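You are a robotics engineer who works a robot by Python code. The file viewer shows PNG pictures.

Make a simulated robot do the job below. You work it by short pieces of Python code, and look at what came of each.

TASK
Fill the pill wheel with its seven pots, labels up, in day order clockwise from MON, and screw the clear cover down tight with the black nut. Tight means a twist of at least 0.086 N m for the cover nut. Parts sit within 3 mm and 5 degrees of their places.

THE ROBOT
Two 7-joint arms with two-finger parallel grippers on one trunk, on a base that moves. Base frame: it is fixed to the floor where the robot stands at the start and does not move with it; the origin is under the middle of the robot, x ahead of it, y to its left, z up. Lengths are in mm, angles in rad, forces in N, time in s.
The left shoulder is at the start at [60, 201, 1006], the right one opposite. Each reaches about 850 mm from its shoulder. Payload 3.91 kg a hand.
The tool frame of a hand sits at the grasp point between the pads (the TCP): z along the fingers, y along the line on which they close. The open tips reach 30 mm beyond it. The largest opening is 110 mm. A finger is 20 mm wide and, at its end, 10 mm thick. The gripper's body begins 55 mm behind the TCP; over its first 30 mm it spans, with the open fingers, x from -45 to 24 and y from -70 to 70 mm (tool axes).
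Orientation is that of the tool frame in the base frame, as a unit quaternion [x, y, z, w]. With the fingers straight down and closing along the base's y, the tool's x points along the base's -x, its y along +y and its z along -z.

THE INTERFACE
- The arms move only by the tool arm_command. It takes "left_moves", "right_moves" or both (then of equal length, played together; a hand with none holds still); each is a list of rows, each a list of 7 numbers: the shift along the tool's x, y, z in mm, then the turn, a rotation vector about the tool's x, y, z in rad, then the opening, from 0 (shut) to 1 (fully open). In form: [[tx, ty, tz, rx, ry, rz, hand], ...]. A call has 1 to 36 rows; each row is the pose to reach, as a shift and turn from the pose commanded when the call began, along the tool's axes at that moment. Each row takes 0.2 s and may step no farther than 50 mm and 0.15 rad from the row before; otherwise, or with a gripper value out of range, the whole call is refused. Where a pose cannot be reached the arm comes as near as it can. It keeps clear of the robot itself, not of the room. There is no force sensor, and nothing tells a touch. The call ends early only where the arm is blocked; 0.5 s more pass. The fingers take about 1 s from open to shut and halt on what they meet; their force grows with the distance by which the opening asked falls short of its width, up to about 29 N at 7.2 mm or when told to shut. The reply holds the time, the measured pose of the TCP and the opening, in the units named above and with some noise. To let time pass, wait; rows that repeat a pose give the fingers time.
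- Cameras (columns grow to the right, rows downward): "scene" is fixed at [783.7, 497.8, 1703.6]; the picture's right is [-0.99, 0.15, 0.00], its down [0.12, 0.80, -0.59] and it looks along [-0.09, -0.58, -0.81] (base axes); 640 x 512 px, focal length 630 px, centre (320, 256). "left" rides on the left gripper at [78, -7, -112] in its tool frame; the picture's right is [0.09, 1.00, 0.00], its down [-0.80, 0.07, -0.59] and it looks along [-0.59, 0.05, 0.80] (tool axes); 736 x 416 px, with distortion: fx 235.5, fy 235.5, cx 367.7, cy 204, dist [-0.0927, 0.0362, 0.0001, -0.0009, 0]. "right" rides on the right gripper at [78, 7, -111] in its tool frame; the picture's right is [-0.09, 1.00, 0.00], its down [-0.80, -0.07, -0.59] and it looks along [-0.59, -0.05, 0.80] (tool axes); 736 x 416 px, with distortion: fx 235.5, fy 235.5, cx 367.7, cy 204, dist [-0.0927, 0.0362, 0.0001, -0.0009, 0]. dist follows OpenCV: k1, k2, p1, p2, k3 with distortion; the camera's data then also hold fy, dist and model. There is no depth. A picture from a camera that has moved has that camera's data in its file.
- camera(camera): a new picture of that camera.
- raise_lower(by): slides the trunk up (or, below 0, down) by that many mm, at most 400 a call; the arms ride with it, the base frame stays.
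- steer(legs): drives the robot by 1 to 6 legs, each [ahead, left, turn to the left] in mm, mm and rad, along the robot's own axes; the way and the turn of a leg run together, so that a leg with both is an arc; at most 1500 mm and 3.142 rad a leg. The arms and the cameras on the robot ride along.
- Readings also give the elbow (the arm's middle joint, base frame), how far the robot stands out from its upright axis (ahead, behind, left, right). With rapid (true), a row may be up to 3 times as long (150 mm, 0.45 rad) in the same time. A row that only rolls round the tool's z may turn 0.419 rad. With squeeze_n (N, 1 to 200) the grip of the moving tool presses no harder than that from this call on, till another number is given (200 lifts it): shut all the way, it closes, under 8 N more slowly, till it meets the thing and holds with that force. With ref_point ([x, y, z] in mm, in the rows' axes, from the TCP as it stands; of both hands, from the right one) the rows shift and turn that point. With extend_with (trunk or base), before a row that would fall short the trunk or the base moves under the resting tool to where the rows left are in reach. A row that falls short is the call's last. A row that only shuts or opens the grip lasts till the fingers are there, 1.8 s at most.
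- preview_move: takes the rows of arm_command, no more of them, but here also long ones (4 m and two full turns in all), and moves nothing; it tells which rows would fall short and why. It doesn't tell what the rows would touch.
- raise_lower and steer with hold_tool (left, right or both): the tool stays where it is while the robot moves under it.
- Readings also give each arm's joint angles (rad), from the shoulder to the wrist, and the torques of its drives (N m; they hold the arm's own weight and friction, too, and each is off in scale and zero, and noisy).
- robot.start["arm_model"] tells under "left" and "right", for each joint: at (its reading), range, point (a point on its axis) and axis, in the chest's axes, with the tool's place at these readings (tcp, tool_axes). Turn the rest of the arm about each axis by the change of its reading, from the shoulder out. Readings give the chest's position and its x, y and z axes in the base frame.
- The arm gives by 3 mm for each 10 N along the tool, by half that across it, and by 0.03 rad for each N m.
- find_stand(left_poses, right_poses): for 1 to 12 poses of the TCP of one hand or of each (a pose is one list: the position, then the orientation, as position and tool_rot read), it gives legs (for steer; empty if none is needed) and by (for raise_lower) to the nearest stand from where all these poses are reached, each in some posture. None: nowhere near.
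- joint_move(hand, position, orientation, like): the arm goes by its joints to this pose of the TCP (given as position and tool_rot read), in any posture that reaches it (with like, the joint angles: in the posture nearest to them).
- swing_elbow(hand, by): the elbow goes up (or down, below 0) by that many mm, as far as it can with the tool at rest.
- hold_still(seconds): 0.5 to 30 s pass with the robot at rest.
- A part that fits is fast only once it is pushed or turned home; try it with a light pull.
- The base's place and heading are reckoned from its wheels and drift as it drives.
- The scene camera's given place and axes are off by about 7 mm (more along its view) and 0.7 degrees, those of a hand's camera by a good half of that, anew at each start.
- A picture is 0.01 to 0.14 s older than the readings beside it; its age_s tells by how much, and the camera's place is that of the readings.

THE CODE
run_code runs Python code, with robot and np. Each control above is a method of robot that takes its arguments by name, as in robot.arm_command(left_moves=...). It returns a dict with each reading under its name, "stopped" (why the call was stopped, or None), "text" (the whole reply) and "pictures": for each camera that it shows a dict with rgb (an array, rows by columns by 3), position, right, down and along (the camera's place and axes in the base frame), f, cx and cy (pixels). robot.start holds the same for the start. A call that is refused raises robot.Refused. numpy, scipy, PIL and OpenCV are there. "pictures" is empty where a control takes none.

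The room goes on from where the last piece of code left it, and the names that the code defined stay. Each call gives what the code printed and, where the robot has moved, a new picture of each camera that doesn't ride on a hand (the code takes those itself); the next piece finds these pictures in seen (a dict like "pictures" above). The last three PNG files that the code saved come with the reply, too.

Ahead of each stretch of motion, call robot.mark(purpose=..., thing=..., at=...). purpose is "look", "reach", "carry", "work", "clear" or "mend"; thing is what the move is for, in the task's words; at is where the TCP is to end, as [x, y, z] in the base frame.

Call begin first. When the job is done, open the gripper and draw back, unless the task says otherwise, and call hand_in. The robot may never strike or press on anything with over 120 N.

Request:
begin()

```text
The code runs in /workdir/runs/start0.
time: 0.0
left_position: [419.5, 150.3, 1072.3]
left_tool_rot: [0.001, 1.0, 0.0, 0.0]
left_grip_width: 109.8
left_joint angles: [-0.407, 0.255, -0.038, 1.604, -0.319, 1.419, 0.438]
left_joint torques: [-2.64, -6.85, 2.4, -3.83, 0.09, -0.04, 0.06]
left_elbow: [139.7, 283.4, 1324.7]
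right_position: [397.2, -198.8, 1063.5]
right_tool_rot: [0.0, 1.0, 0.0, -0.001]
right_grip_width: 110.5
right_joint angles: [-0.147, 0.15, 0.136, 1.709, -0.361, 1.396, 0.367]
right_joint torques: [-2.96, -7.17, 2.17, -6.26, 0.0, -0.01, 0.02]
right_elbow: [110.0, -306.7, 1322.1]
trunk travel left (down, up): [-450.0, 140.0]
robot x, y, heading: [1.7, -1.4, -0.006]
stands out: [469.0, 287.0, 353.0, 380.0]
chest position: [0.5, 0.4, 1005.7]
chest axes: [[1.0, 0.0, -0.0015], [0.0, 1.0, 0.0001], [0.0015, -0.0001, 1.0]]
at 0 s; pictures: scene
```

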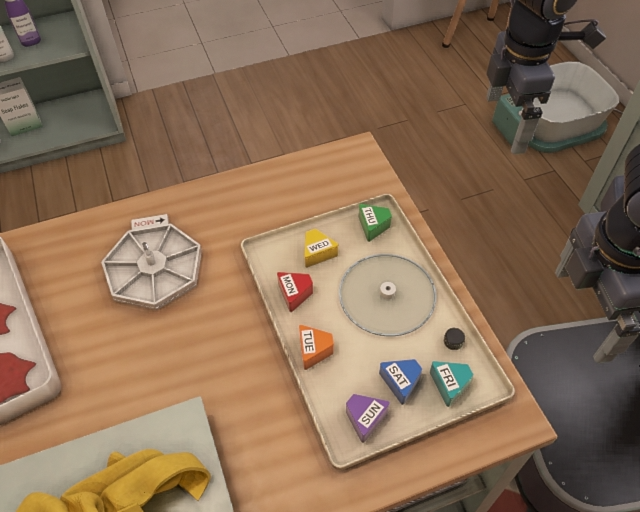

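```python
import json
from PIL import Image
print({k:(v if k not in('pictures','text') else None) for k,v in robot.start.items()})
P={}
for c in ['scene','left','right']:
    r=robot.camera(camera=c)
    p=r['pictures'][c]; P[c]=p
    print(c,{k:v for k,v in p.items() if k!='rgb'})
    im=Image.fromarray(p['rgb'])
    im.resize((im.width*2,im.height*2),Image.LANCZOS).save(c+'.png')
```

```text
{'stopped': None, 'text': None, 'time': 0.0, 'left_position': [419.5, 150.3, 1072.3], 'left_tool_rot': [0.001, 1.0, 0.0, 0.0], 'left_grip_width': 109.8, 'left_joint angles': [-0.407, 0.255, -0.038, 1.604, -0.319, 1.419, 0.438], 'left_joint torques': [-2.64, -6.85, 2.4, -3.83, 0.09, -0.04, 0.06], 'left_elbow': [139.7, 283.4, 1324.7], 'right_position': [397.2, -198.8, 1063.5], 'right_tool_rot': [0.0, 1.0, 0.0, -0.001], 'right_grip_width': 110.5, 'right_joint angles': [-0.147, 0.15, 0.136, 1.709, -0.361, 1.396, 0.367], 'right_joint torques': [-2.96, -7.17, 2.17, -6.26, 0.0, -0.01, 0.02], 'right_elbow': [110.0, -306.7, 1322.1], 'trunk travel left (down, up)': [-450.0, 140.0], 'robot x, y, heading': [1.7, -1.4, -0.006], 'stands out': [469.0, 287.0, 353.0, 380.0], 'chest position': [0.5, 0.4, 1005.7], 'chest axes': [[1.0, 0.0, -0.0015], [0.0, 1.0, 0.0001], [0.0015, -0.0001, 1.0]], 'pictures': None, 'arm_model': {'left': {'at': [-0.40596, 0.25552, -0.0377, 1.60378, -0.31974, 1.41983, 0.4386], 'range': [[-2.25147, 2.25147], [-1.46608, 2.05949], [-2.56563, 2.56563], [0.03491, 2.6529], [-2.86234, 2.86234], [-2.00713, 2.00713], [-3.00197, 3.00197]], 'point': [[58.8, 146.3, -150.9], [58.5, 201.5, 0.3], [81.9, 225.7, 95.9], [136.5, 282.0, 319.2], [225.9, 240.1, 304.4], [415.9, 150.9, 273.0], [416.0, 150.8, 203.0]], 'axis': [[-0.0014, 0.343, 0.9393], [0.3954, 0.863, -0.3146], [-0.2308, -0.2382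, -0.9434], [0.3616, 0.8792, -0.3104], [-0.8952, 0.4204, 0.1479], [0.4251, 0.9052, 0.0005], [-0.0025, 0.0007, 1.0]], 'slides': [False, False, False, False, False, False, False], 'tcp': [416.4, 150.7, 68.0], 'tool_axes': [[-1.0, 0.0005, -0.0025], [0.0005, 1.0, -0.0007], [0.0025, -0.0007, -1.0]]}, 'right': {'at': [-0.14713, 0.1501, 0.13596, 1.70955, -0.36146, 1.39661, 0.36617], 'range': [[-2.25147, 2.25147], [-1.46608, 2.05949], [-2.56563, 2.56563], [0.03491, 2.6529], [-2.86234, 2.86234], [-2.00713, 2.00713], [-3.00197, 3.00197]], 'point': [[58.8, -146.1, -150.9], [58.5, -201.3, 0.3], [73.4, -233.6, 95.3], [108.1, -308.9, 316.9], [199.9, -273.7, 299.8], [395.1, -198.8, 263.3], [395.2, -198.8, 193.3]], 'axis': [[0.0014, 0.3428, -0.9394], [-0.1471, 0.9293, 0.3389], [0.1465, -0.3183, 0.9366], [-0.2783, 0.8953, 0.3478], [0.9199, 0.3527, -0.1717], [-0.3581, 0.9337, -0.0005], [0.0018, 0.0001, -1.0]], 'slides': [False, False, False, False, False, False, False], 'tcp': [395.4, -198.8, 58.3], 'tool_axes': [[-1.0, -0.0001, -0.0018], [-0.0001, 1.0, 0.0001], [0.0018, 0.0001, -1.0]]}}}
scene {'position': array([ 783.7,  497.8, 1703.6]), 'right': array([-0.988 ,  0.1543,  0.    ]), 'down': array([ 0.1248,  0.7988, -0.5886]), 'along': array([-0.0908, -0.5815, -0.8085]), 'f': 629.6, 'cx': 320.0, 'cy': 256.0, 'age_s': 0.111}
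left {'position': array([ 340.4,  144.5, 1181.2]), 'right': array([-0.089 ,  0.9961,  0.    ]), 'down': array([0.8011, 0.0716, 0.5942]), 'along': array([ 0.5918,  0.0529, -0.8043]), 'f': 235.5, 'cx': 367.7, 'cy': 204.0, 'fy': 235.5, 'dist': array([-0.0927,  0.0362,  0.0001, -0.0009,  0.    ]), 'model': 'radial', 'age_s': 0.105}
right {'position': array([ 321.4, -192.8, 1173.6]), 'right': array([ 8.840e-02,  9.961e-01, -2.000e-04]), 'down': array([ 0.8016, -0.071 ,  0.5937]), 'along': array([ 0.5914, -0.0526, -0.8047]), 'f': 235.5, 'cx': 367.7, 'cy': 204.0, 'fy': 235.5, 'dist': array([-0.0927,  0.0362,  0.0001, -0.0009,  0.    ]), 'model': 'radial', 'age_s': 0.108}
at 0 s; pictures: scene.png, left.png, right.png
```

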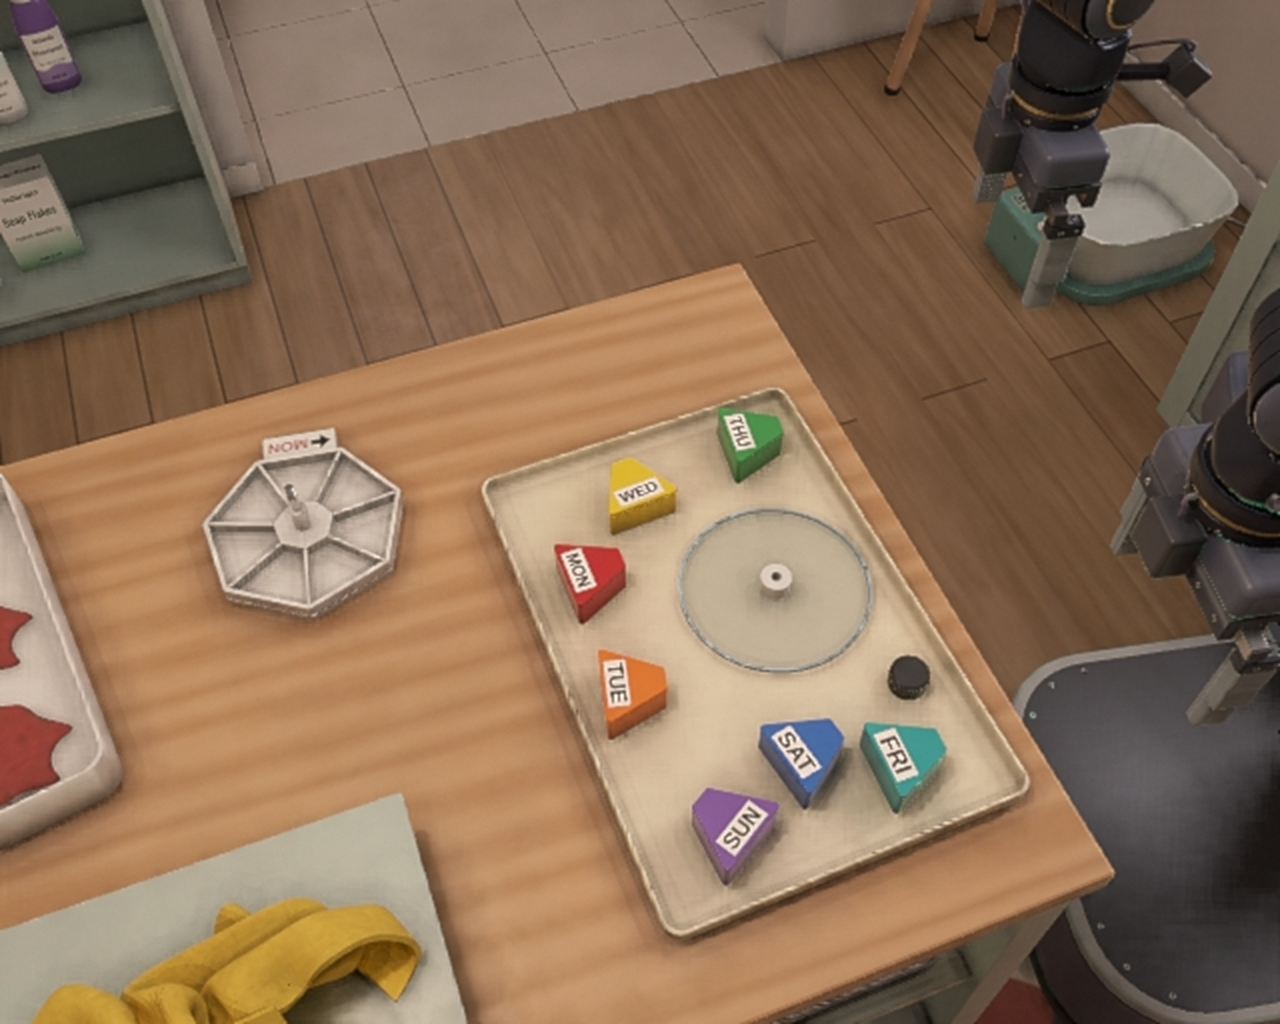

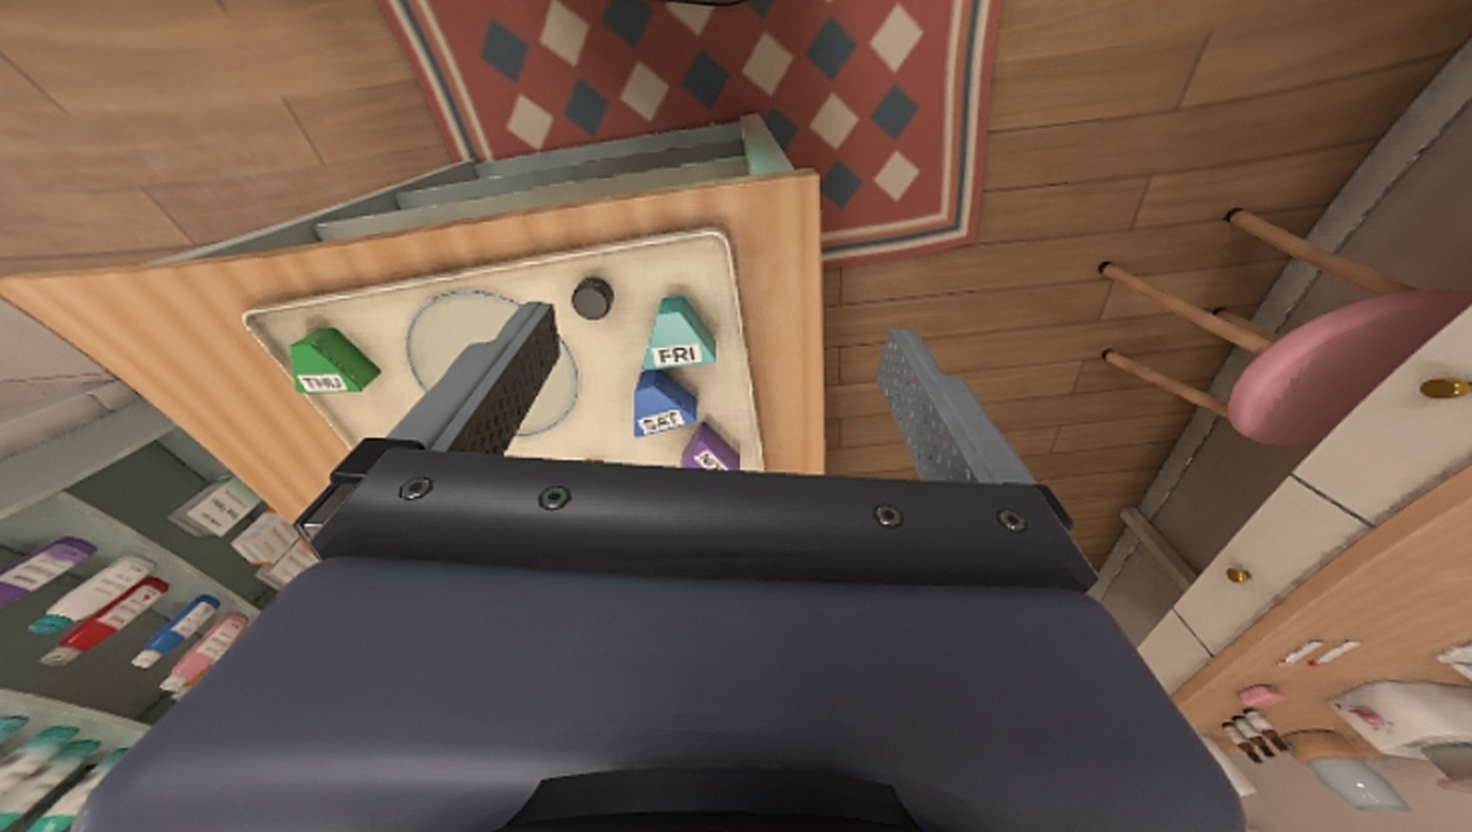

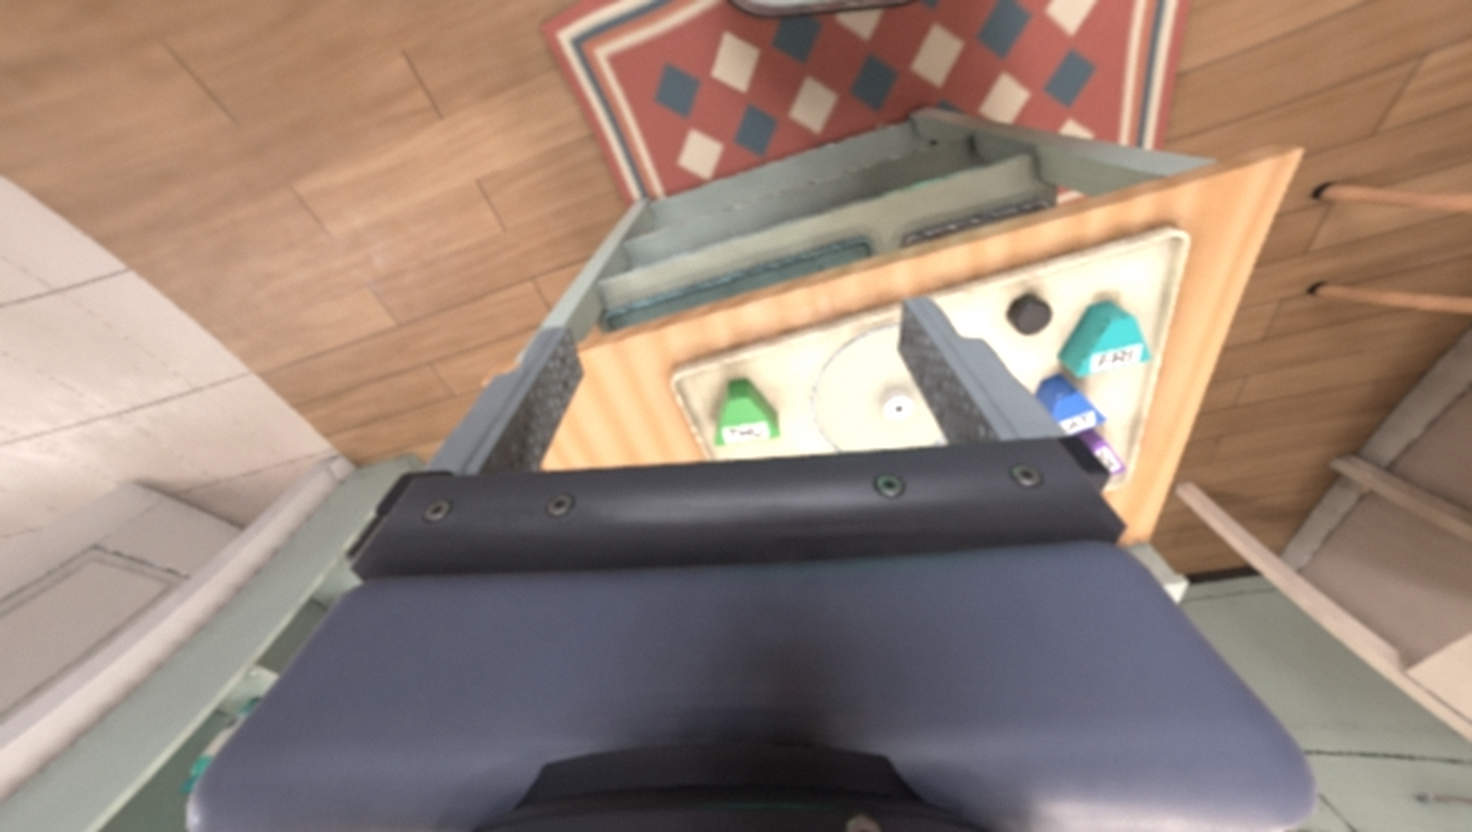

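```python
import cv2
from scipy.spatial.transform import Rotation as Rot
def grab(c,n=8):
    ims=[];ps=[]
    for i in range(n):
        r=robot.camera(camera=c); p=r['pictures'][c]; ims.append(p['rgb'].astype(np.float32)); ps.append(p)
    q=dict(ps[-1]); q['rgb']=np.mean(ims,0)
    for k in ['position','right','down','along']:
        q[k]=np.mean([p[k] for p in ps],0)
    q['name']=c
    return q
def zoom(p,box,s,name,grid=None,gain=1.0):
    x0,y0,x1,y1=box
    im=np.clip(p['rgb'][y0:y1,x0:x1]*gain,0,255).astype(np.uint8)
    im=cv2.resize(im,None,fx=s,fy=s,interpolation=cv2.INTER_CUBIC)
    if grid:
        for x in range((x0//grid+1)*grid,x1,grid):
            X=int((x-x0+.5)*s); cv2.line(im,(X,0),(X,8),(255,255,0),1); cv2.putText(im,str(x),(X-12,20),0,0.4,(255,255,0),1)
        for y in range((y0//grid+1)*grid,y1,grid):
            Y=int((y-y0+.5)*s); cv2.line(im,(0,Y),(8,Y),(255,255,0),1); cv2.putText(im,str(y),(10,Y+4),0,0.4,(255,255,0),1)
    Image.fromarray(im).save(name)
    return im
S0=grab('scene',12); L0=grab('left',10); R0=grab('right',10)
zoom(S0,(90,200,215,320),9,'a.png',10)
zoom(S0,(230,180,530,480),4,'b.png',20)
zoom(L0,(100,70,430,250),4,'c.png',20)
print(robot.camera(camera='scene')['time'] if 'time' in robot.camera(camera='scene') else robot.camera(camera='scene').keys())
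```

```text
dict_keys(['stopped', 'text', 'taken', 'pictures'])
at 0 s; pictures: a.png, b.png, c.png
```

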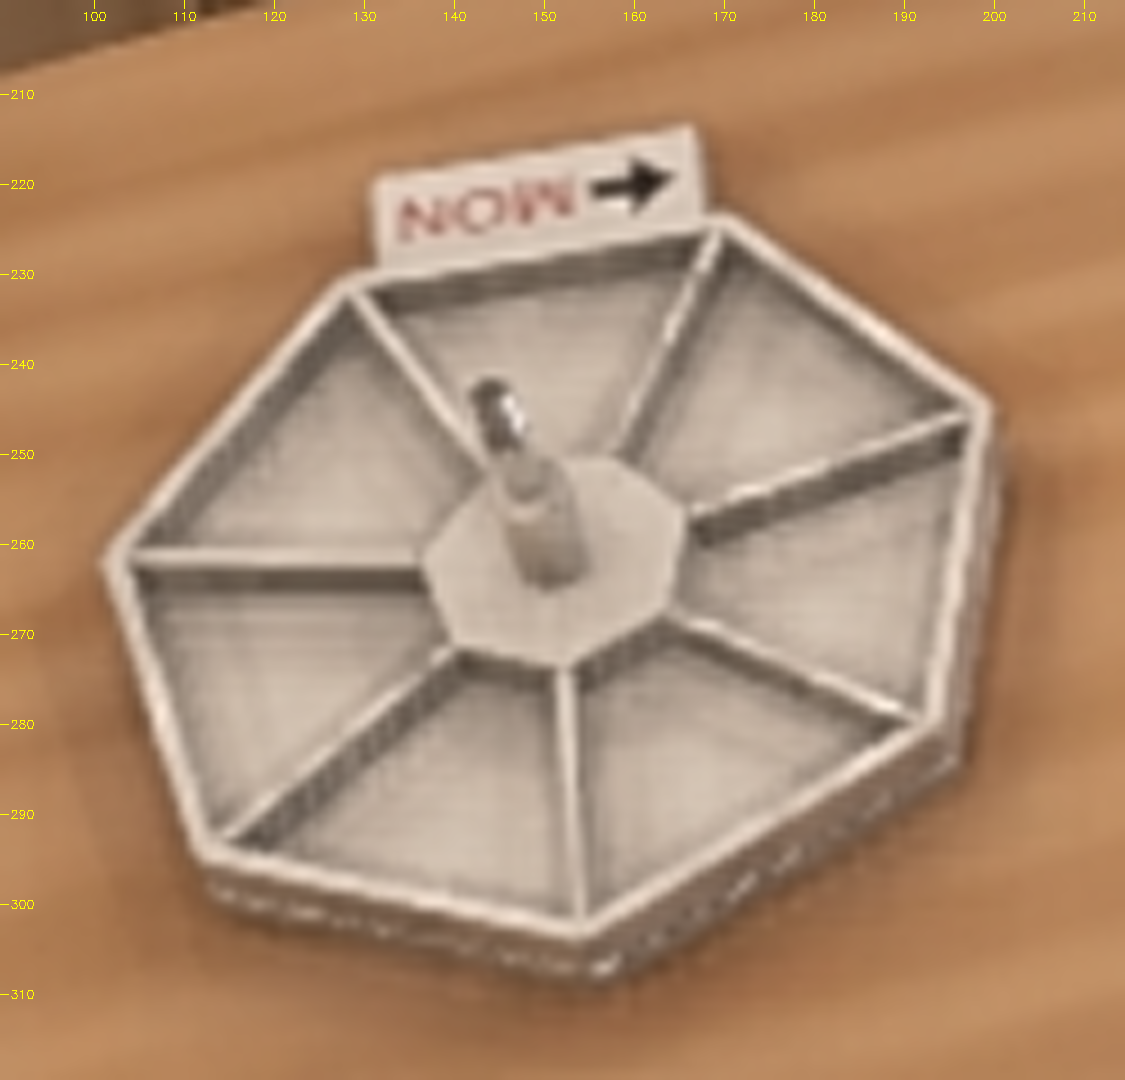

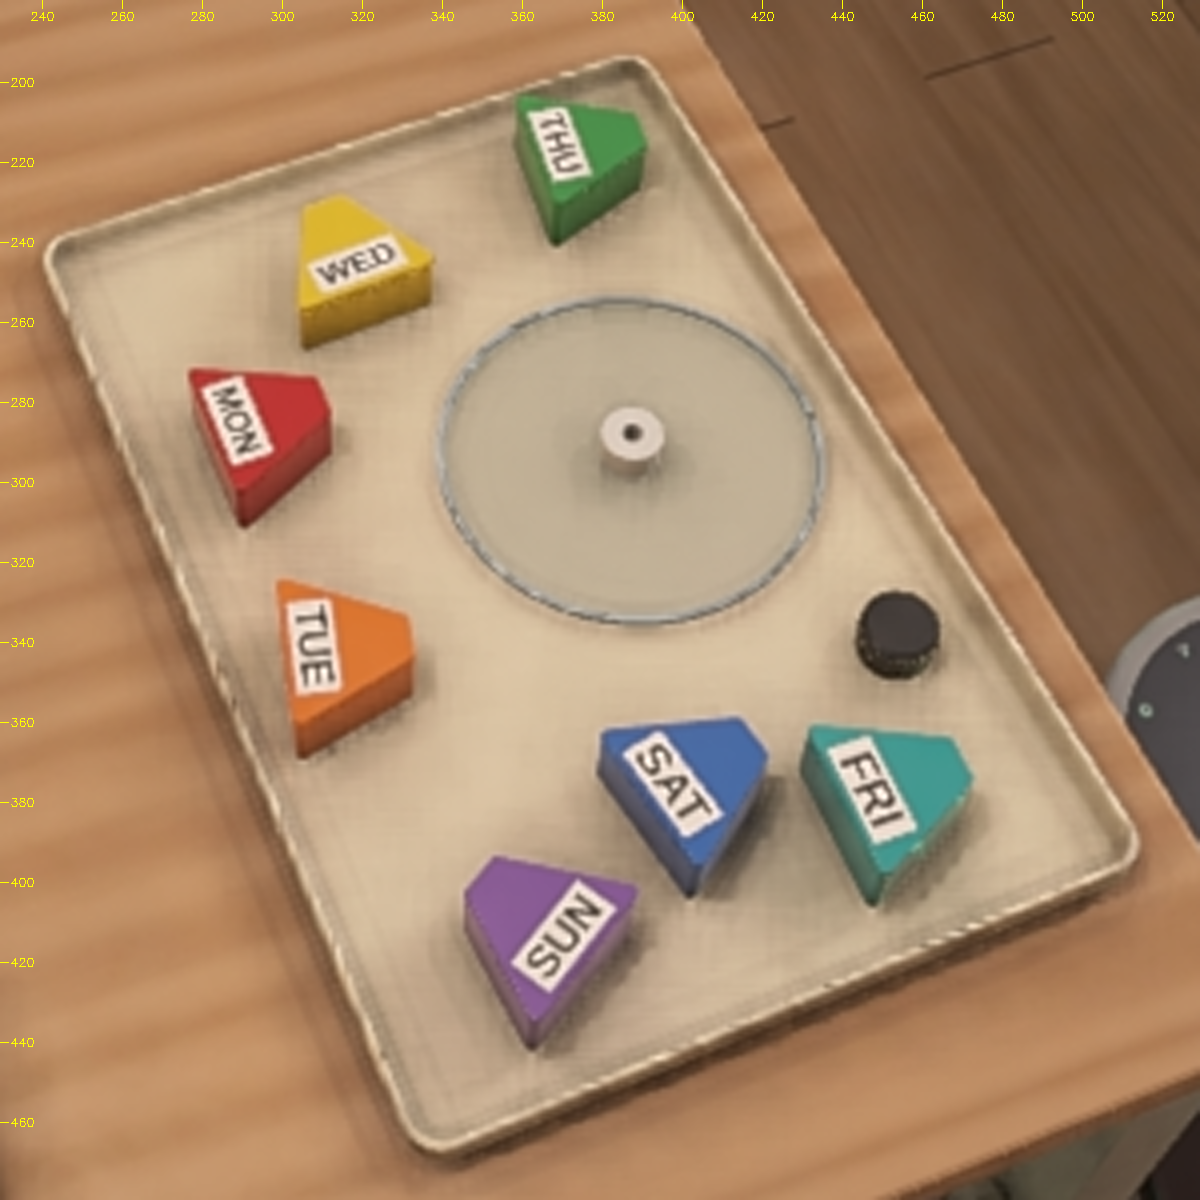

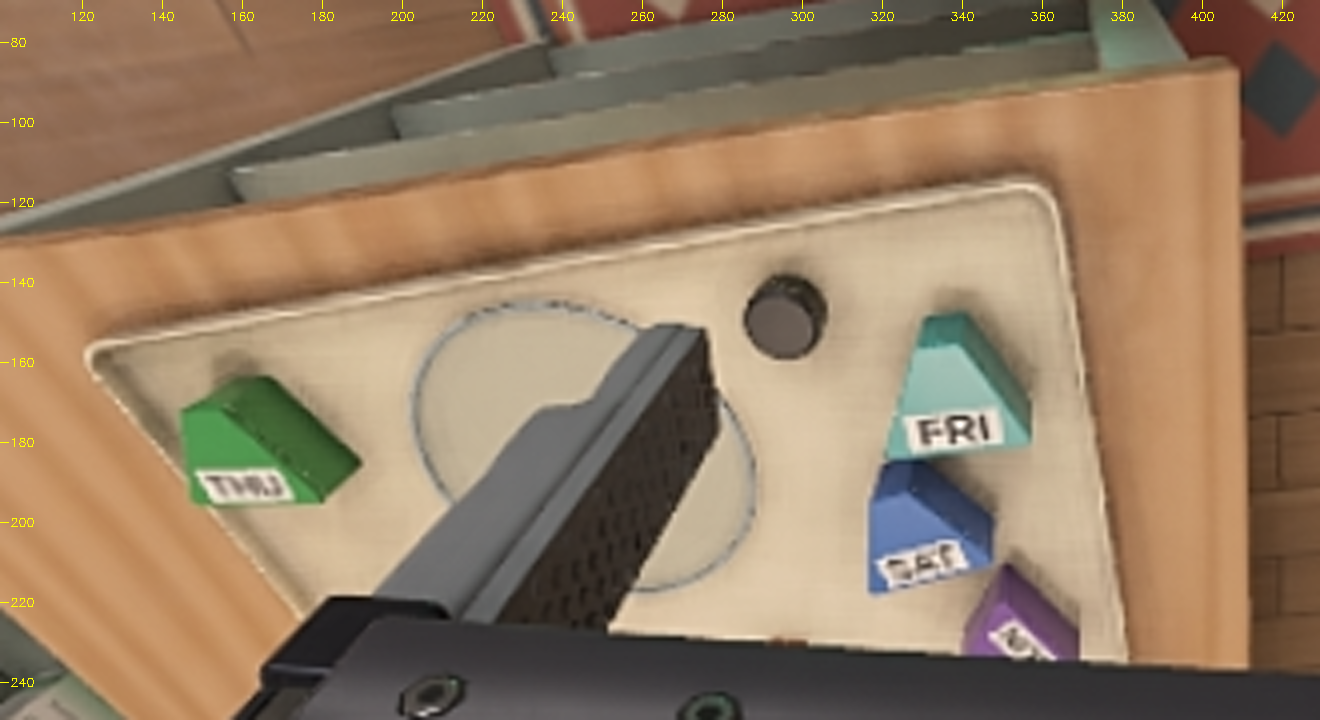

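```python
def camR(p): return np.stack([p['right'],p['down'],p['along']],1)
def ray(p,uv):
    uv=np.array(uv,float)
    if 'dist' in p:
        K=np.array([[p['f'],0,p['cx']],[0,p['fy'],p['cy']],[0,0,1]])
        n=cv2.undistortPointsIter(uv.reshape(1,1,2),K,np.array(p['dist']),None,None,(3,50,1e-9)).ravel()
    else: n=np.array([(uv[0]-p['cx'])/p['f'],(uv[1]-p['cy'])/p['f']])
    d=camR(p)@np.array([n[0],n[1],1]); return d/np.linalg.norm(d)
def proj(p,X):
    X=np.atleast_2d(np.array(X,float)); c=(X-p['position'])@camR(p)
    x=c[:,0]/c[:,2]; y=c[:,1]/c[:,2]
    if 'dist' in p:
        k1,k2,p1,p2,k3=p['dist']; r2=x*x+y*y; g=1+k1*r2+k2*r2*r2+k3*r2**3
        x,y=x*g+2*p1*x*y+p2*(r2+2*x*x), y*g+p1*(r2+2*y*y)+2*p2*x*y
    return np.stack([x*p['f']+p['cx'],y*p.get('fy',p['f'])+p['cy']],1)
def onz(p,uv,z):
    d=ray(p,uv); return p['position']+d*(z-p['position'][2])/d[2]
def tri(obs):
    A=np.zeros((3,3));b=np.zeros(3)
    for p,uv in obs:
        d=ray(p,uv);M=np.eye(3)-np.outer(d,d);A+=M;b+=M@p['position']
    X=np.linalg.solve(A,b)
    return X,[np.round(proj(p,X)[0]-uv,1) for p,uv in obs]
np.set_printoptions(precision=2,suppress=True,linewidth=160)
def zb(x,y): return (230+x/4-.5,180+y/4-.5)
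def zc(x,y): return (100+x/4-.5,70+y/4-.5)
pts={'FRI wide +y':((877,875),(1032,443)),'FRI wide -y':((812,727),(886,461)),'FRI n+y':((974,777),(961,343)),'FRI n-y':((953,738),(920,346)),
'THU w+y':((556,198),(323,504)),'THU w-y':((519,96),(194,504)),'nut top':((900,626),(783,323)),'SAT w-y':((603,732),(870,595)),'SAT w+y':((697,866),(991,568)),
'table corner':((4*(557-230+.5),4*(438-180+.5)),(1238,70))}
for k,(a,b) in pts.items(): print(k,*tri([(S0,zb(*a)),(L0,zc(*b))]))
zoom(R0,(310,70,660,250),4,'c.png',20,0.85)
```

```text
FRI wide +y [542.15 151.23 836.6 ] [array([-2.6, -3.8]), array([ 3.5, -1.5])]
FRI wide -y [551.54  91.76 844.26] [array([-2.2, -4.4]), array([ 4.1, -1.5])]
FRI n+y [496.84 120.82 841.15] [array([-2.5, -3.7]), array([ 3.8, -1.6])]
FRI n-y [499.65 104.56 841.41] [array([-2.2, -3.5]), array([ 3.6, -1.5])]
THU w+y [ 594.9  -164.95  848.81] [array([ 0. , -1.7]), array([ 2. , -0.3])]
THU w-y [ 599.53 -224.22  849.66] [array([ 0.2, -1.7]), array([ 2.3, -0.3])]
nut top [500.86  47.86 827.74] [array([-1.7, -3.6]), array([ 3.7, -1.2])]
SAT w-y [628.77  80.87 841.16] [array([-1.7, -4. ]), array([ 3.3, -1.3])]
SAT w+y [607.1  137.85 840.66] [array([-2.6, -4.7]), array([ 3.9, -1.6])]
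table corner [393.43 219.62 795.34] [array([-5.4, -3.8]), array([ 5.1, -3.3])]
at 0 s; pictures: c.png
```

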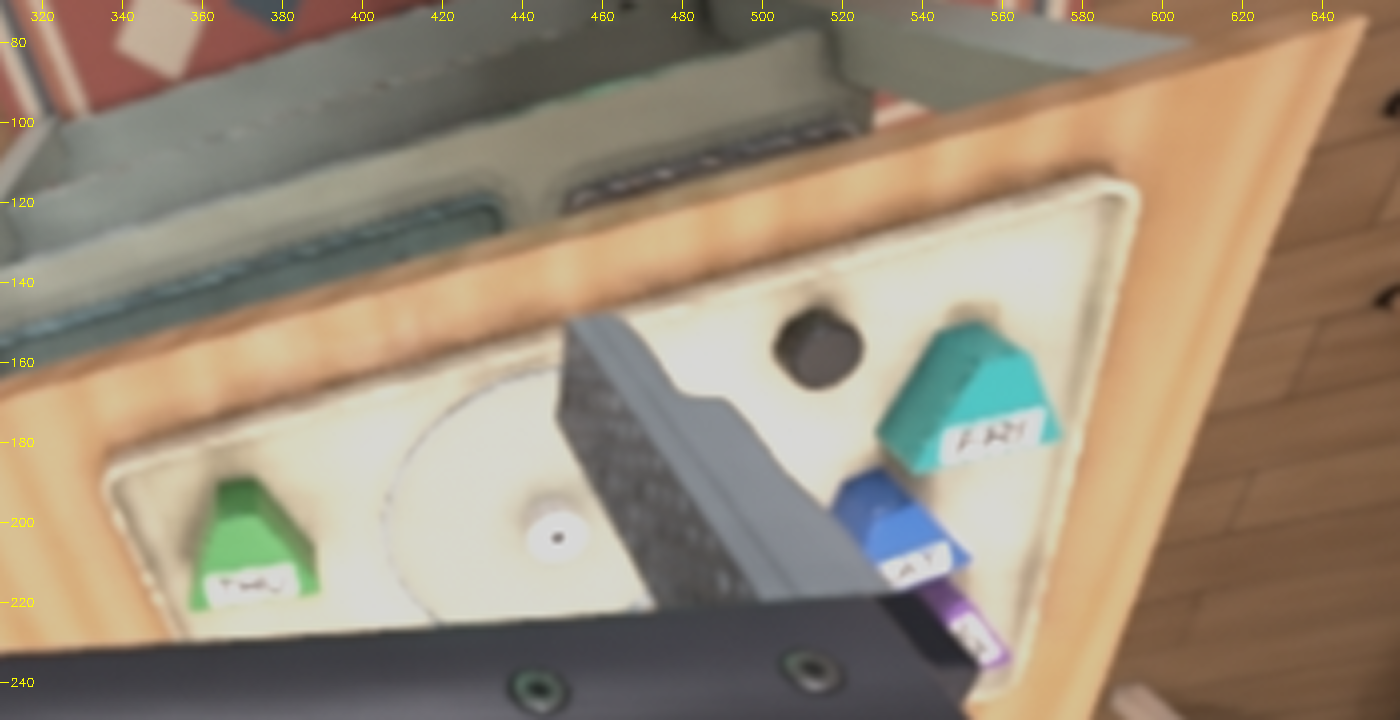

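```python
def zr(x,y): return (310+x/4-.5,70+y/4-.5)
pr={'FRI wide +y':(1062,441),'FRI wide -y':(915,476),'FRI n+y':(1027,353),'FRI n-y':(985,360),'THU w+y':(320,594),'THU w-y':(190,611),'nut top':(827,355),'SAT w+y':(972,561),'table corner':(1367,17)}
for k,c in pr.items():
    a,b=pts[k]
    print(k,'LR',*tri([(R0,zr(*c)),(L0,zc(*b))]),' SR',*tri([(R0,zr(*c)),(S0,zb(*a))]))
zoom(S0,(440,0,640,460),3,'a.png',20,1.3)
zoom(S0,(340,240,480,360),9,'b.png',10)
zoom(S0,(335,345,485,450),9,'c.png',10)
```

```text
FRI wide +y LR [544.69 145.41 840.42] [array([ 0. , -0.6]), array([-0.1,  0.7])]  SR [544.52 154.01 835.71] [array([ 3. , -2.5]), array([-3.8, -1.5])]
FRI wide -y LR [557.43  84.23 841.73] [array([ 0. , -0.3]), array([-0. ,  0.3])]  SR [554.36  91.74 838.  ] [array([ 3.5, -3.2]), array([-4.6, -2.3])]
FRI n+y LR [502.58 114.53 837.93] [array([ 0.1, -0.5]), array([-0.1,  0.6])]  SR [499.11 121.17 835.56] [array([ 4. , -3.4]), array([-4.7, -1.7])]
FRI n-y LR [505.06  98.32 837.52] [array([ 0. , -0.3]), array([-0. ,  0.3])]  SR [501.59 104.36 835.17] [array([ 3.5, -3.2]), array([-4.3, -1.6])]
THU w+y LR [ 602.61 -177.4   839.73] [array([0. , 0.1]), array([-0. , -0.1])]  SR [ 596.46 -173.5   840.54] [array([ 2.1, -2.3]), array([-2.1, -2.4])]
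THU w-y LR [ 606.67 -238.18  841.09] [array([0. , 0.3]), array([ 0. , -0.3])]  SR [ 600.88 -233.67  841.23] [array([ 2.1, -2.2]), array([-1.8, -2.5])]
nut top LR [506.02  40.23 822.87] [array([ 0. , -0.2]), array([-0. ,  0.2])]  SR [502.69  46.31 819.44] [array([ 3. , -3.1]), array([-3.9, -1.7])]
SAT w+y LR [610.82 130.94 840.63] [array([0. , 0.3]), array([ 0. , -0.3])]  SR [609.02 139.23 835.39] [array([ 2.9, -2.5]), array([-4.1, -2.2])]
table corner LR [398.32 211.73 800.99] [array([ 0.1, -0.2]), array([-0. ,  0.2])]  SR [394.24 223.75 794.38] [array([ 7.5, -5.5]), array([-5.1, -0.8])]
at 0 s; pictures: a.png, b.png, c.png
```

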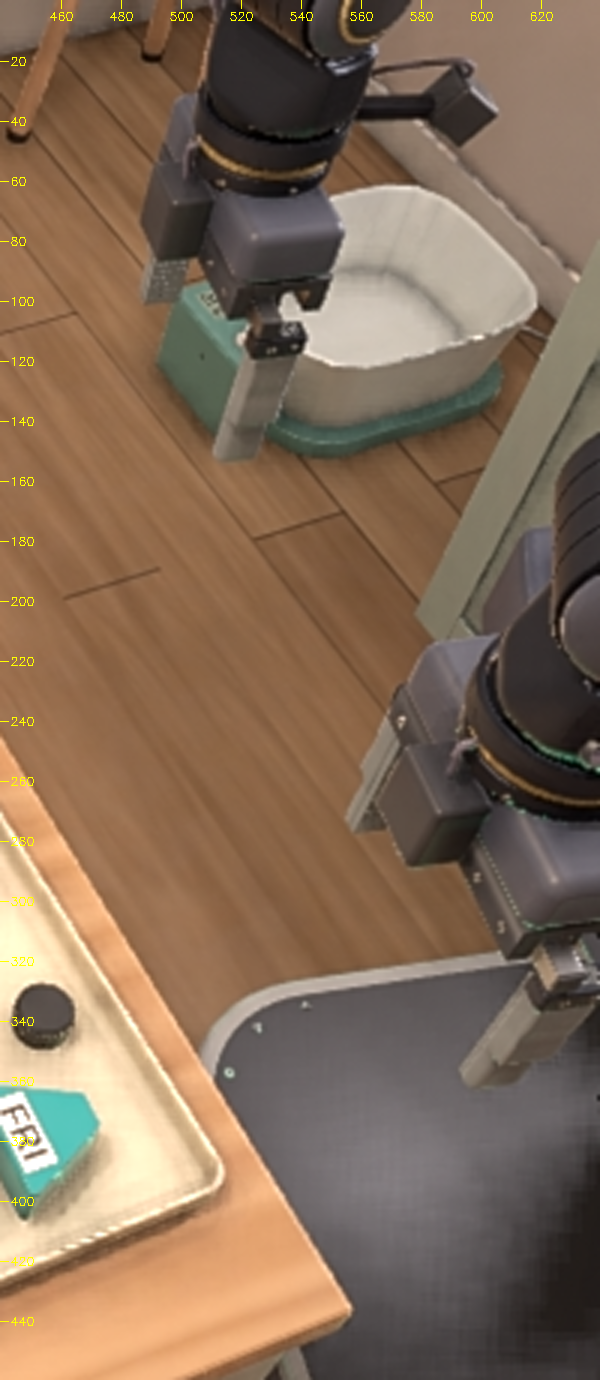

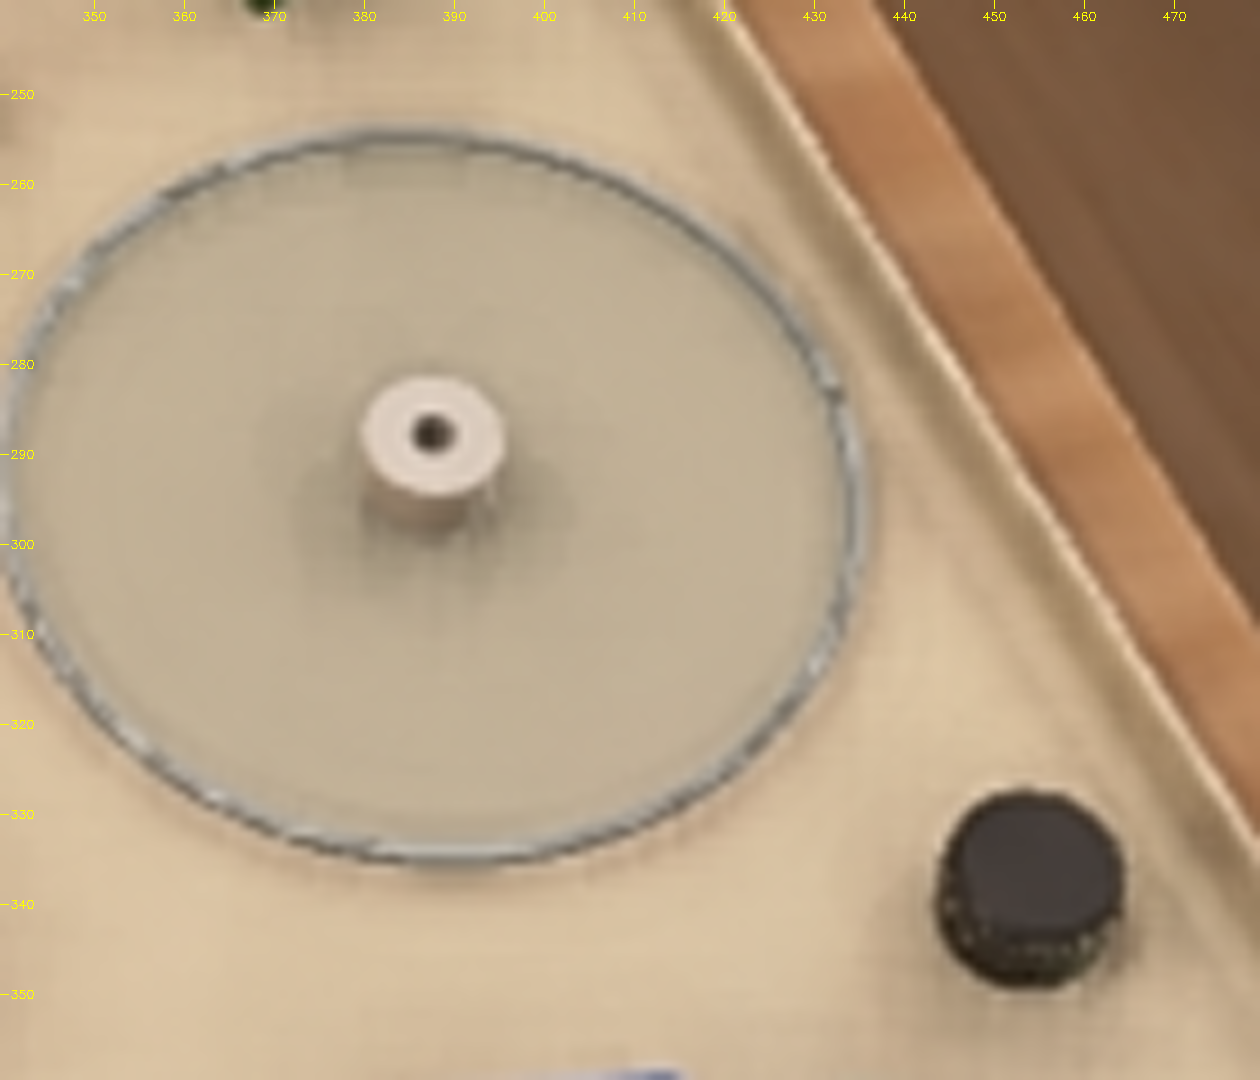

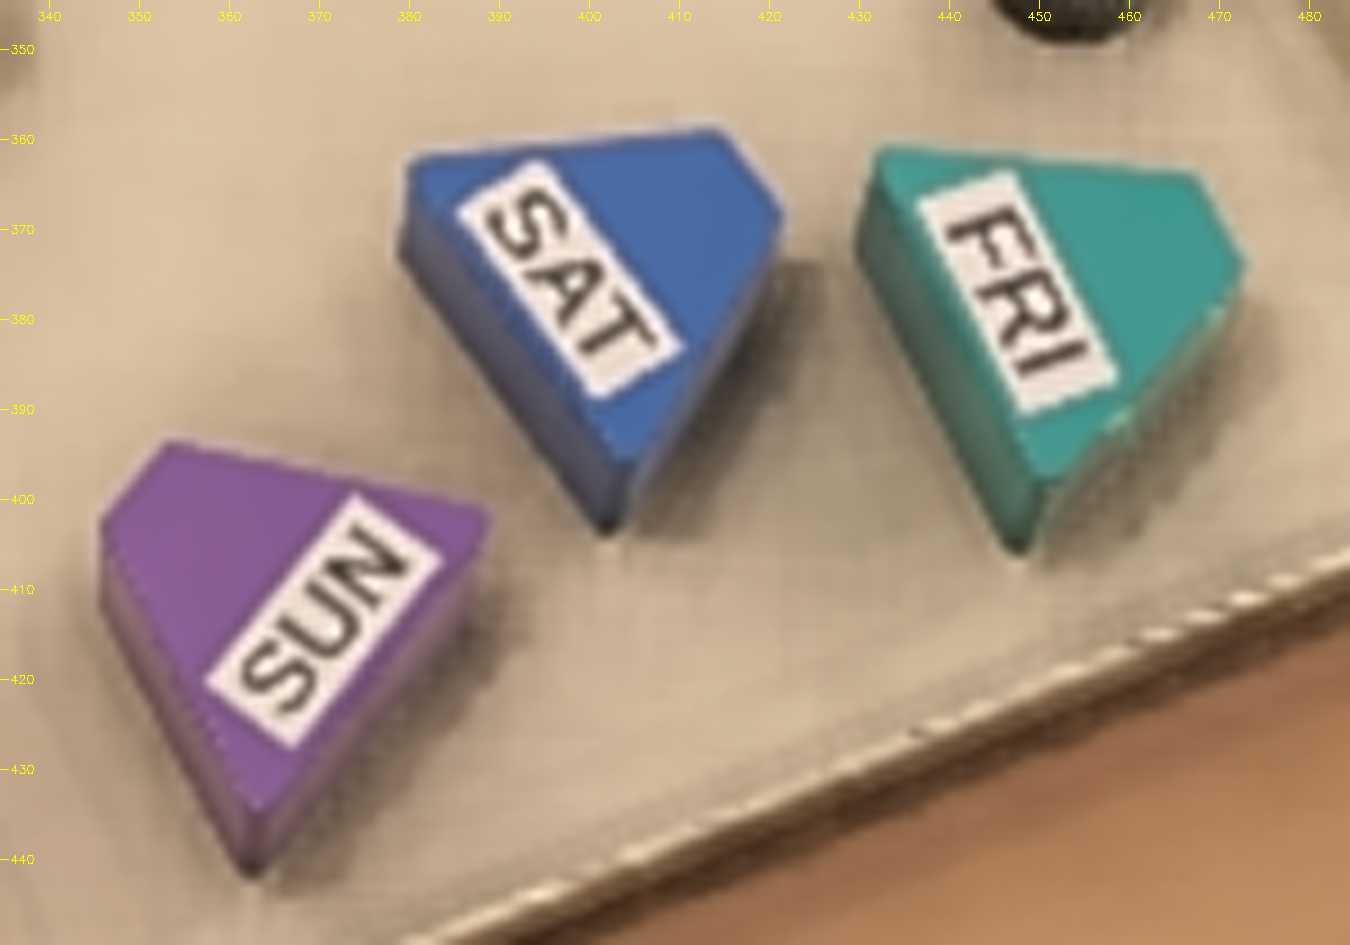

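```python
from scipy.optimize import least_squares
def adj(p,d):
    q=dict(p); R=camR(p); R2=R@Rot.from_rotvec(d[3:6]).as_matrix()
    q['position']=p['position']+R@d[:3]; q['right'],q['down'],q['along']=R2.T; return q
obs=[];X0=[]
keys=list(pts)
for i,k in enumerate(keys):
    a,b=pts[k]; obs+= [(0,i,zb(*a)),(1,i,zc(*b))]
    if k in pr: obs.append((2,i,zr(*pr[k])))
    X0.append(tri([(S0,zb(*a)),(L0,zc(*b))])[0])
# fingertips in scene
def za(x,y): return (440+x/3-.5,y/3-.5)
tips=[((397.2,-198.8+55+5,1063.5-30),za(235,457)),((397.2,-198.8-55-5,1063.5-30),za(163,300)),((419.5,150.3+60,1072.3-30),za(490,1080))]
def res(v):
    cs=[adj(c,v[6*i:6*i+6]) for i,c in enumerate([S0,L0,R0])]; X=v[18:].reshape(-1,3)
    r=[(proj(cs[c],X[i])[0]-uv)/0.5 for c,i,uv in obs]
    r+=[(proj(cs[0],t)[0]-uv)/1.5 for t,uv in tips]
    r.append(v[:6]/[4,4,7,.007,.007,.007]); r.append(v[6:12]/[2.3,2.3,2.3,.004,.004,.004]); r.append(v[12:18]/[2.3,2.3,2.3,.004,.004,.004])
    zz=X[[0,1,2,3,4,5,7,8],2]; r.append((zz-zz.mean())/0.5)
    return np.concatenate(r)
sol=least_squares(res,np.r_[np.zeros(18),np.ravel(X0)],x_scale='jac')
print(sol.cost); print(sol.x[:18].reshape(3,6)*[1,1,1,57.3,57.3,57.3]); 
for k,x in zip(keys,sol.x[18:].reshape(-1,3)): print(k,x)
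dS=sol.x[:6].copy(); S=adj(S0,dS)
print([proj(S,t)[0]-uv for t,uv in tips])
ZT=sol.x[18:].reshape(-1,3)[[0,1,2,3,4,5,7,8],2].mean();print(ZT)
def z9(x,y): return (335+x/9-.5,345+y/9-.5)
# pot heights: top vs bottom corner
for t,b in [((1045,480),(1018,557)),((880,146),(853,250)),((410,160),(398,255)),((624,465),(605,538)),((258,815),(252,880))]:
    T=onz(S,z9(*t),ZT); zs=np.arange(790,835,.25); e=[np.linalg.norm(proj(S,[T[0],T[1],z])[0]-z9(*b)) for z in zs]; print(T,zs[np.argmin(e)],min(e))
def zw(x,y): return (90+x/9-.5,200+y/9-.5)
wc=[(342,274),(728,212),(995,402),(940,727),(583,940),(197,857),(102,560)]
for z in (812,820):
    W=np.array([onz(S,zw(*c),z) for c in wc]); c=W.mean(0); print(c,np.linalg.norm(W-c,axis=1),np.degrees(np.arctan2(*(W-c)[:,1::-1].T)))
```

```text
18.641091585960268
[[-3.01 -2.48  6.05  0.16 -0.53 -0.15]
 [ 0.66  1.13 -0.13  0.07  0.14  0.12]
 [-1.43 -0.12 -0.65  0.02 -0.12 -0.05]]
FRI wide +y [548.68 147.62 835.34]
FRI wide -y [559.8   85.89 836.03]
FRI n+y [503.89 115.26 835.34]
FRI n-y [506.57  98.74 835.24]
THU w+y [ 605.49 -179.51  835.59]
THU w-y [ 610.46 -241.33  835.6 ]
nut top [508.14  40.61 818.58]
SAT w-y [637.2   75.72 835.52]
SAT w+y [614.42 133.51 835.51]
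table corner [399.04 215.15 795.33]
[array([ 0.55, -0.76]), array([-0.24, -0.85]), array([-0.87,  0.2 ])]
835.5209471604139
[547.25 147.3  835.52] 804.75 0.36615640265691474
[558.66  85.06 835.52] 796.5 0.4849448905095869
[637.39  75.77 835.52] 799.5 0.3269509914020756
[614.11 134.58 835.52] 806.0 0.09087547084439698
[683.78 183.08 835.52] 807.0 0.3338137355875348
[ 987.48 -184.8   812.  ] [89.13 88.79 88.92 88.23 88.66 88.52 88.15] [ -60.82 -112.11 -163.37  144.89   93.63   42.02   -8.45]
[ 985.67 -178.71  820.  ] [88.33 87.99 88.12 87.43 87.86 87.72 87.35] [ -60.82 -112.11 -163.37  144.89   93.63   42.02   -8.45]
at 0 s; pictures: none, as the robot has not moved
```

```python
for n,uv in dict(c1=(557,438),c2=(370.5,132),e1=(0,233),e2=(370,512)).items(): print(n,onz(S,uv,797))
for n,uv in dict(t1=(240,240),t2=(390,193),t3=(516,395),t4=(336,470)).items(): print(n,onz(S,uv,812))
for n,uv in dict(shelf_corner=(124,142),shelf2=(0,172),wall1=(132,95),wall2=(390,29),stoolleg=(445,46),stoolleg2=(491,19),tub1=(493,120),tub2=(545,152),tub3=(606,133),tub4=(510,95),base1=(640,90),cab=(578,205),cab2=(585,214),wall=(560,40)).items(): print(n,onz(S,uv,0))
for z in (200,250,300): print('base',z,onz(S,(507,350),z),onz(S,(540,325),z),onz(S,(600,317),z),onz(S,(540,475),z))
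pot_s={'MON':[(190,370),(240,488),(333,410),(318,377)],'TUE':[(278,580),(297,730),(415,655),(409,613)],'WED':[(300,311),(436,262),(343,193),(303,205)],
'THU':[(519,96),(556,198),(648,146),(637,113)],'FRI':[(812,727),(877,875),(974,777),(953,738)],'SAT':[(603,732),(697,866),(769,755),(743,716)],'SUN':[(535,1020),(639,888),(494,855),(464,893)]}
pot0={}
for k,v in pot_s.items():
    Q=np.array([onz(S,zb(*a),ZT) for a in v]); w=Q[:2].mean(0); n=Q[2:].mean(0); e=Q[1]-Q[0]
    ang=np.degrees(np.arctan2(*(w-n)[1::-1])); pot0[k]=((w+n)/2,ang)
    print(k,(w+n)/2,'out dir %.1f depth %.1f wide %.1f narrow %.1f'%(ang,np.linalg.norm(w-n),np.linalg.norm(e),np.linalg.norm(Q[2]-Q[3])), np.degrees(np.arctan2(e[1],e[0]))-90)
print('cover',onz(S,(387,287.3),820),onz(S,(387.3,294),805), 'nut',onz(S,(454.3,335.3),818.6))
# top view of the floor
xs=np.arange(-400,1800,3.);ys=np.arange(-2400,600,3.)
X,Y=np.meshgrid(xs,ys,indexing='ij'); uv=proj(S,np.stack([X.ravel(),Y.ravel(),0*X.ravel()],1)).reshape(*X.shape,2).astype(np.float32)
im=cv2.remap(S['rgb'].astype(np.uint8),uv[...,0],uv[...,1],cv2.INTER_LINEAR)[::-1,::-1].copy()
for x in range(-400,1800,200):
    r=int((1800-x)/3); cv2.line(im,(0,r),(2000,r),(255,255,0),1); cv2.putText(im,str(x),(0,r-2),0,.4,(255,255,255))
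for y in range(-2400,600,200):
    c=int((600-y)/3); cv2.line(im,(c,0),(c,2000),(255,255,0),1); cv2.putText(im,str(y),(c,12),0,.4,(255,255,255))
Image.fromarray(im).save('a.png')
```

```text
c1 [399.58 215.93 797.  ]
c2 [ 543.57 -463.    797.  ]
e1 [1266.52 -303.58  797.  ]
e2 [690.19 276.99 797.  ]
t1 [ 831.43 -208.85  812.  ]
t2 [ 543.55 -277.97  812.  ]
t3 [442.56 148.19 812.  ]
t4 [727.97 218.35 812.  ]
shelf_corner [ 1282.45 -1396.58    -0.  ]
shelf2 [ 1734.47 -1304.97     0.  ]
wall1 [ 1259.54 -1673.68     0.  ]
wall2 [  111.1  -1957.51     0.  ]
stoolleg [ -102.   -1795.84     0.  ]
stoolleg2 [ -364.58 -1961.17     0.  ]
tub1 [ -163.36 -1298.91     0.  ]
tub2 [ -303.07 -1096.2     -0.  ]
tub3 [ -573.9 -1159.8     0. ]
tub4 [ -278.58 -1434.01     0.  ]
base1 [ -817.63 -1381.88     0.  ]
cab [-324.33 -824.71   -0.  ]
cab2 [-332.49 -781.37    0.  ]
wall [ -618.48 -1759.11     0.  ]
base 200 [ 187.74 -214.87  200.  ] [  74.56 -274.76  200.  ] [ -96.98 -274.23  200.  ] [216.23 112.62 200.  ]
base 250 [ 207.68 -191.31  250.  ] [  98.26 -249.21  250.  ] [ -67.55 -248.69  250.  ] [235.22 125.26 250.  ]
base 300 [ 227.61 -167.76  300.  ] [ 121.97 -223.66  300.  ] [ -38.13 -223.16  300.  ] [254.2 137.9 300. ]
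MON [743.3  -87.98 835.52] out dir 12.1 depth 48.5 wide 62.4 narrow 17.8 12.770134648383191
TUE [726.47  24.47 835.52] out dir 1.5 depth 49.0 wide 65.8 narrow 18.6 -1.0352644246953844
WED [ 700.03 -170.31  835.52] out dir 104.1 depth 51.9 wide 63.7 narrow 18.7 -254.47967537183843
THU [ 583.54 -212.06  835.52] out dir 2.9 depth 48.5 wide 60.8 narrow 19.7 4.91930394261432
FRI [529.94 111.75 835.52] out dir 11.6 depth 49.8 wide 62.1 narrow 17.0 7.810095546542399
SAT [603.01  95.73 835.52] out dir 22.8 depth 49.1 wide 62.5 narrow 18.3 21.591478639192076
SUN [676.84 143.17 835.52] out dir 133.2 depth 48.6 wide 63.3 narrow 18.6 -227.42539471915038
cover [595.28 -65.48 820.  ] [594.36 -61.66 805.  ] nut [508.53  38.94 818.6 ]
at 0 s; pictures: a.png
```

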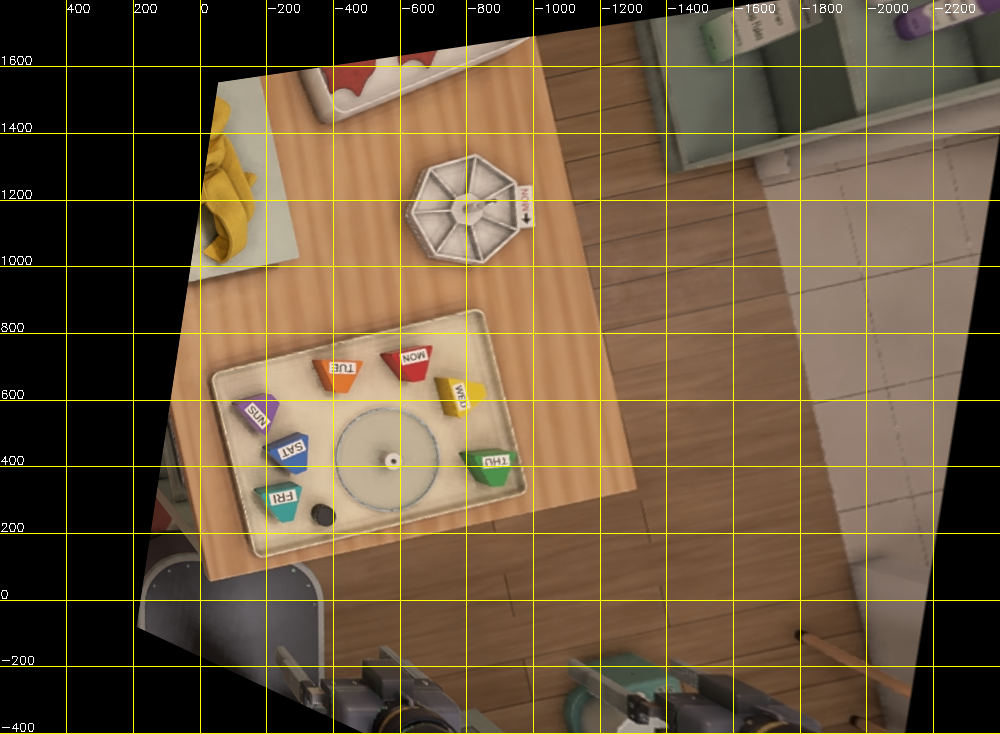

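```python
L=adj(L0,sol.x[6:12]);R_=adj(R0,sol.x[12:18])
zoom(L0,(130,0,430,140),5,'a.png',20,1.5)
zoom(R0,(250,0,660,200),4,'b.png',20,1.1)
zoom(S0,(400,300,640,512),5,'c.png',20,1.8)
AM=robot.start['arm_model']
def fk(h,q,full=False):
    m=AM[h]; Rm=np.eye(3); t=np.zeros(3); P=[];A=[]
    for i in range(7):
        a=np.array(m['axis'][i]);a/=np.linalg.norm(a); p=np.array(m['point'][i])
        P.append(Rm@p+t);A.append(Rm@a)
        Ri=Rot.from_rotvec(a*(q[i]-m['at'][i])).as_matrix()
        t=t+Rm@(p-Ri@p); Rm=Rm@Ri
    out=(Rm@np.array(m['tcp'])+t, Rm@np.array(m['tool_axes']).T)
    return out+(np.array(P),np.array(A)) if full else out
for q4 in (0.035,0.2,0.3,0.5,0.7,1.0,2.0,2.65):
    q=np.array(AM['left']['at']);q[3]=q4; t,Rm,Pp,A=fk('left',q,True); print(q4,np.linalg.norm(Pp[5]-Pp[1]))
t,Rm,Pp,A=fk('left',np.zeros(7),True);print(t,Rm,Pp,A)
```

```text
0.035 649.9929490228736
0.2 646.846011479461
0.3 642.7981756717161
0.5 629.9047663954908
0.7 610.7289778753137
1.0 570.6242598489515
2.0 351.8870636539311
2.65 160.13398437966708
[ 57.31 494.82 803.51] [[ 1.    0.   -0.  ]
 [ 0.    0.94  0.34]
 [ 0.   -0.34  0.94]] [[  58.8   146.3  -150.9 ]
 [  58.51  201.47    0.31]
 [  58.35  236.3    95.49]
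 [  58.02  317.42  317.83]
 [  57.89  351.75  411.58]
 [  57.61  424.57  610.92]
 [  57.56  448.51  676.7 ]] [[-0.    0.34  0.94]
 [ 0.    0.94 -0.34]
 [ 0.   -0.34 -0.94]
 [ 0.    0.94 -0.34]
 [ 0.   -0.34 -0.94]
 [ 0.    0.94 -0.34]
 [ 0.   -0.34 -0.94]]
at 0 s; pictures: a.png, b.png, c.png
```

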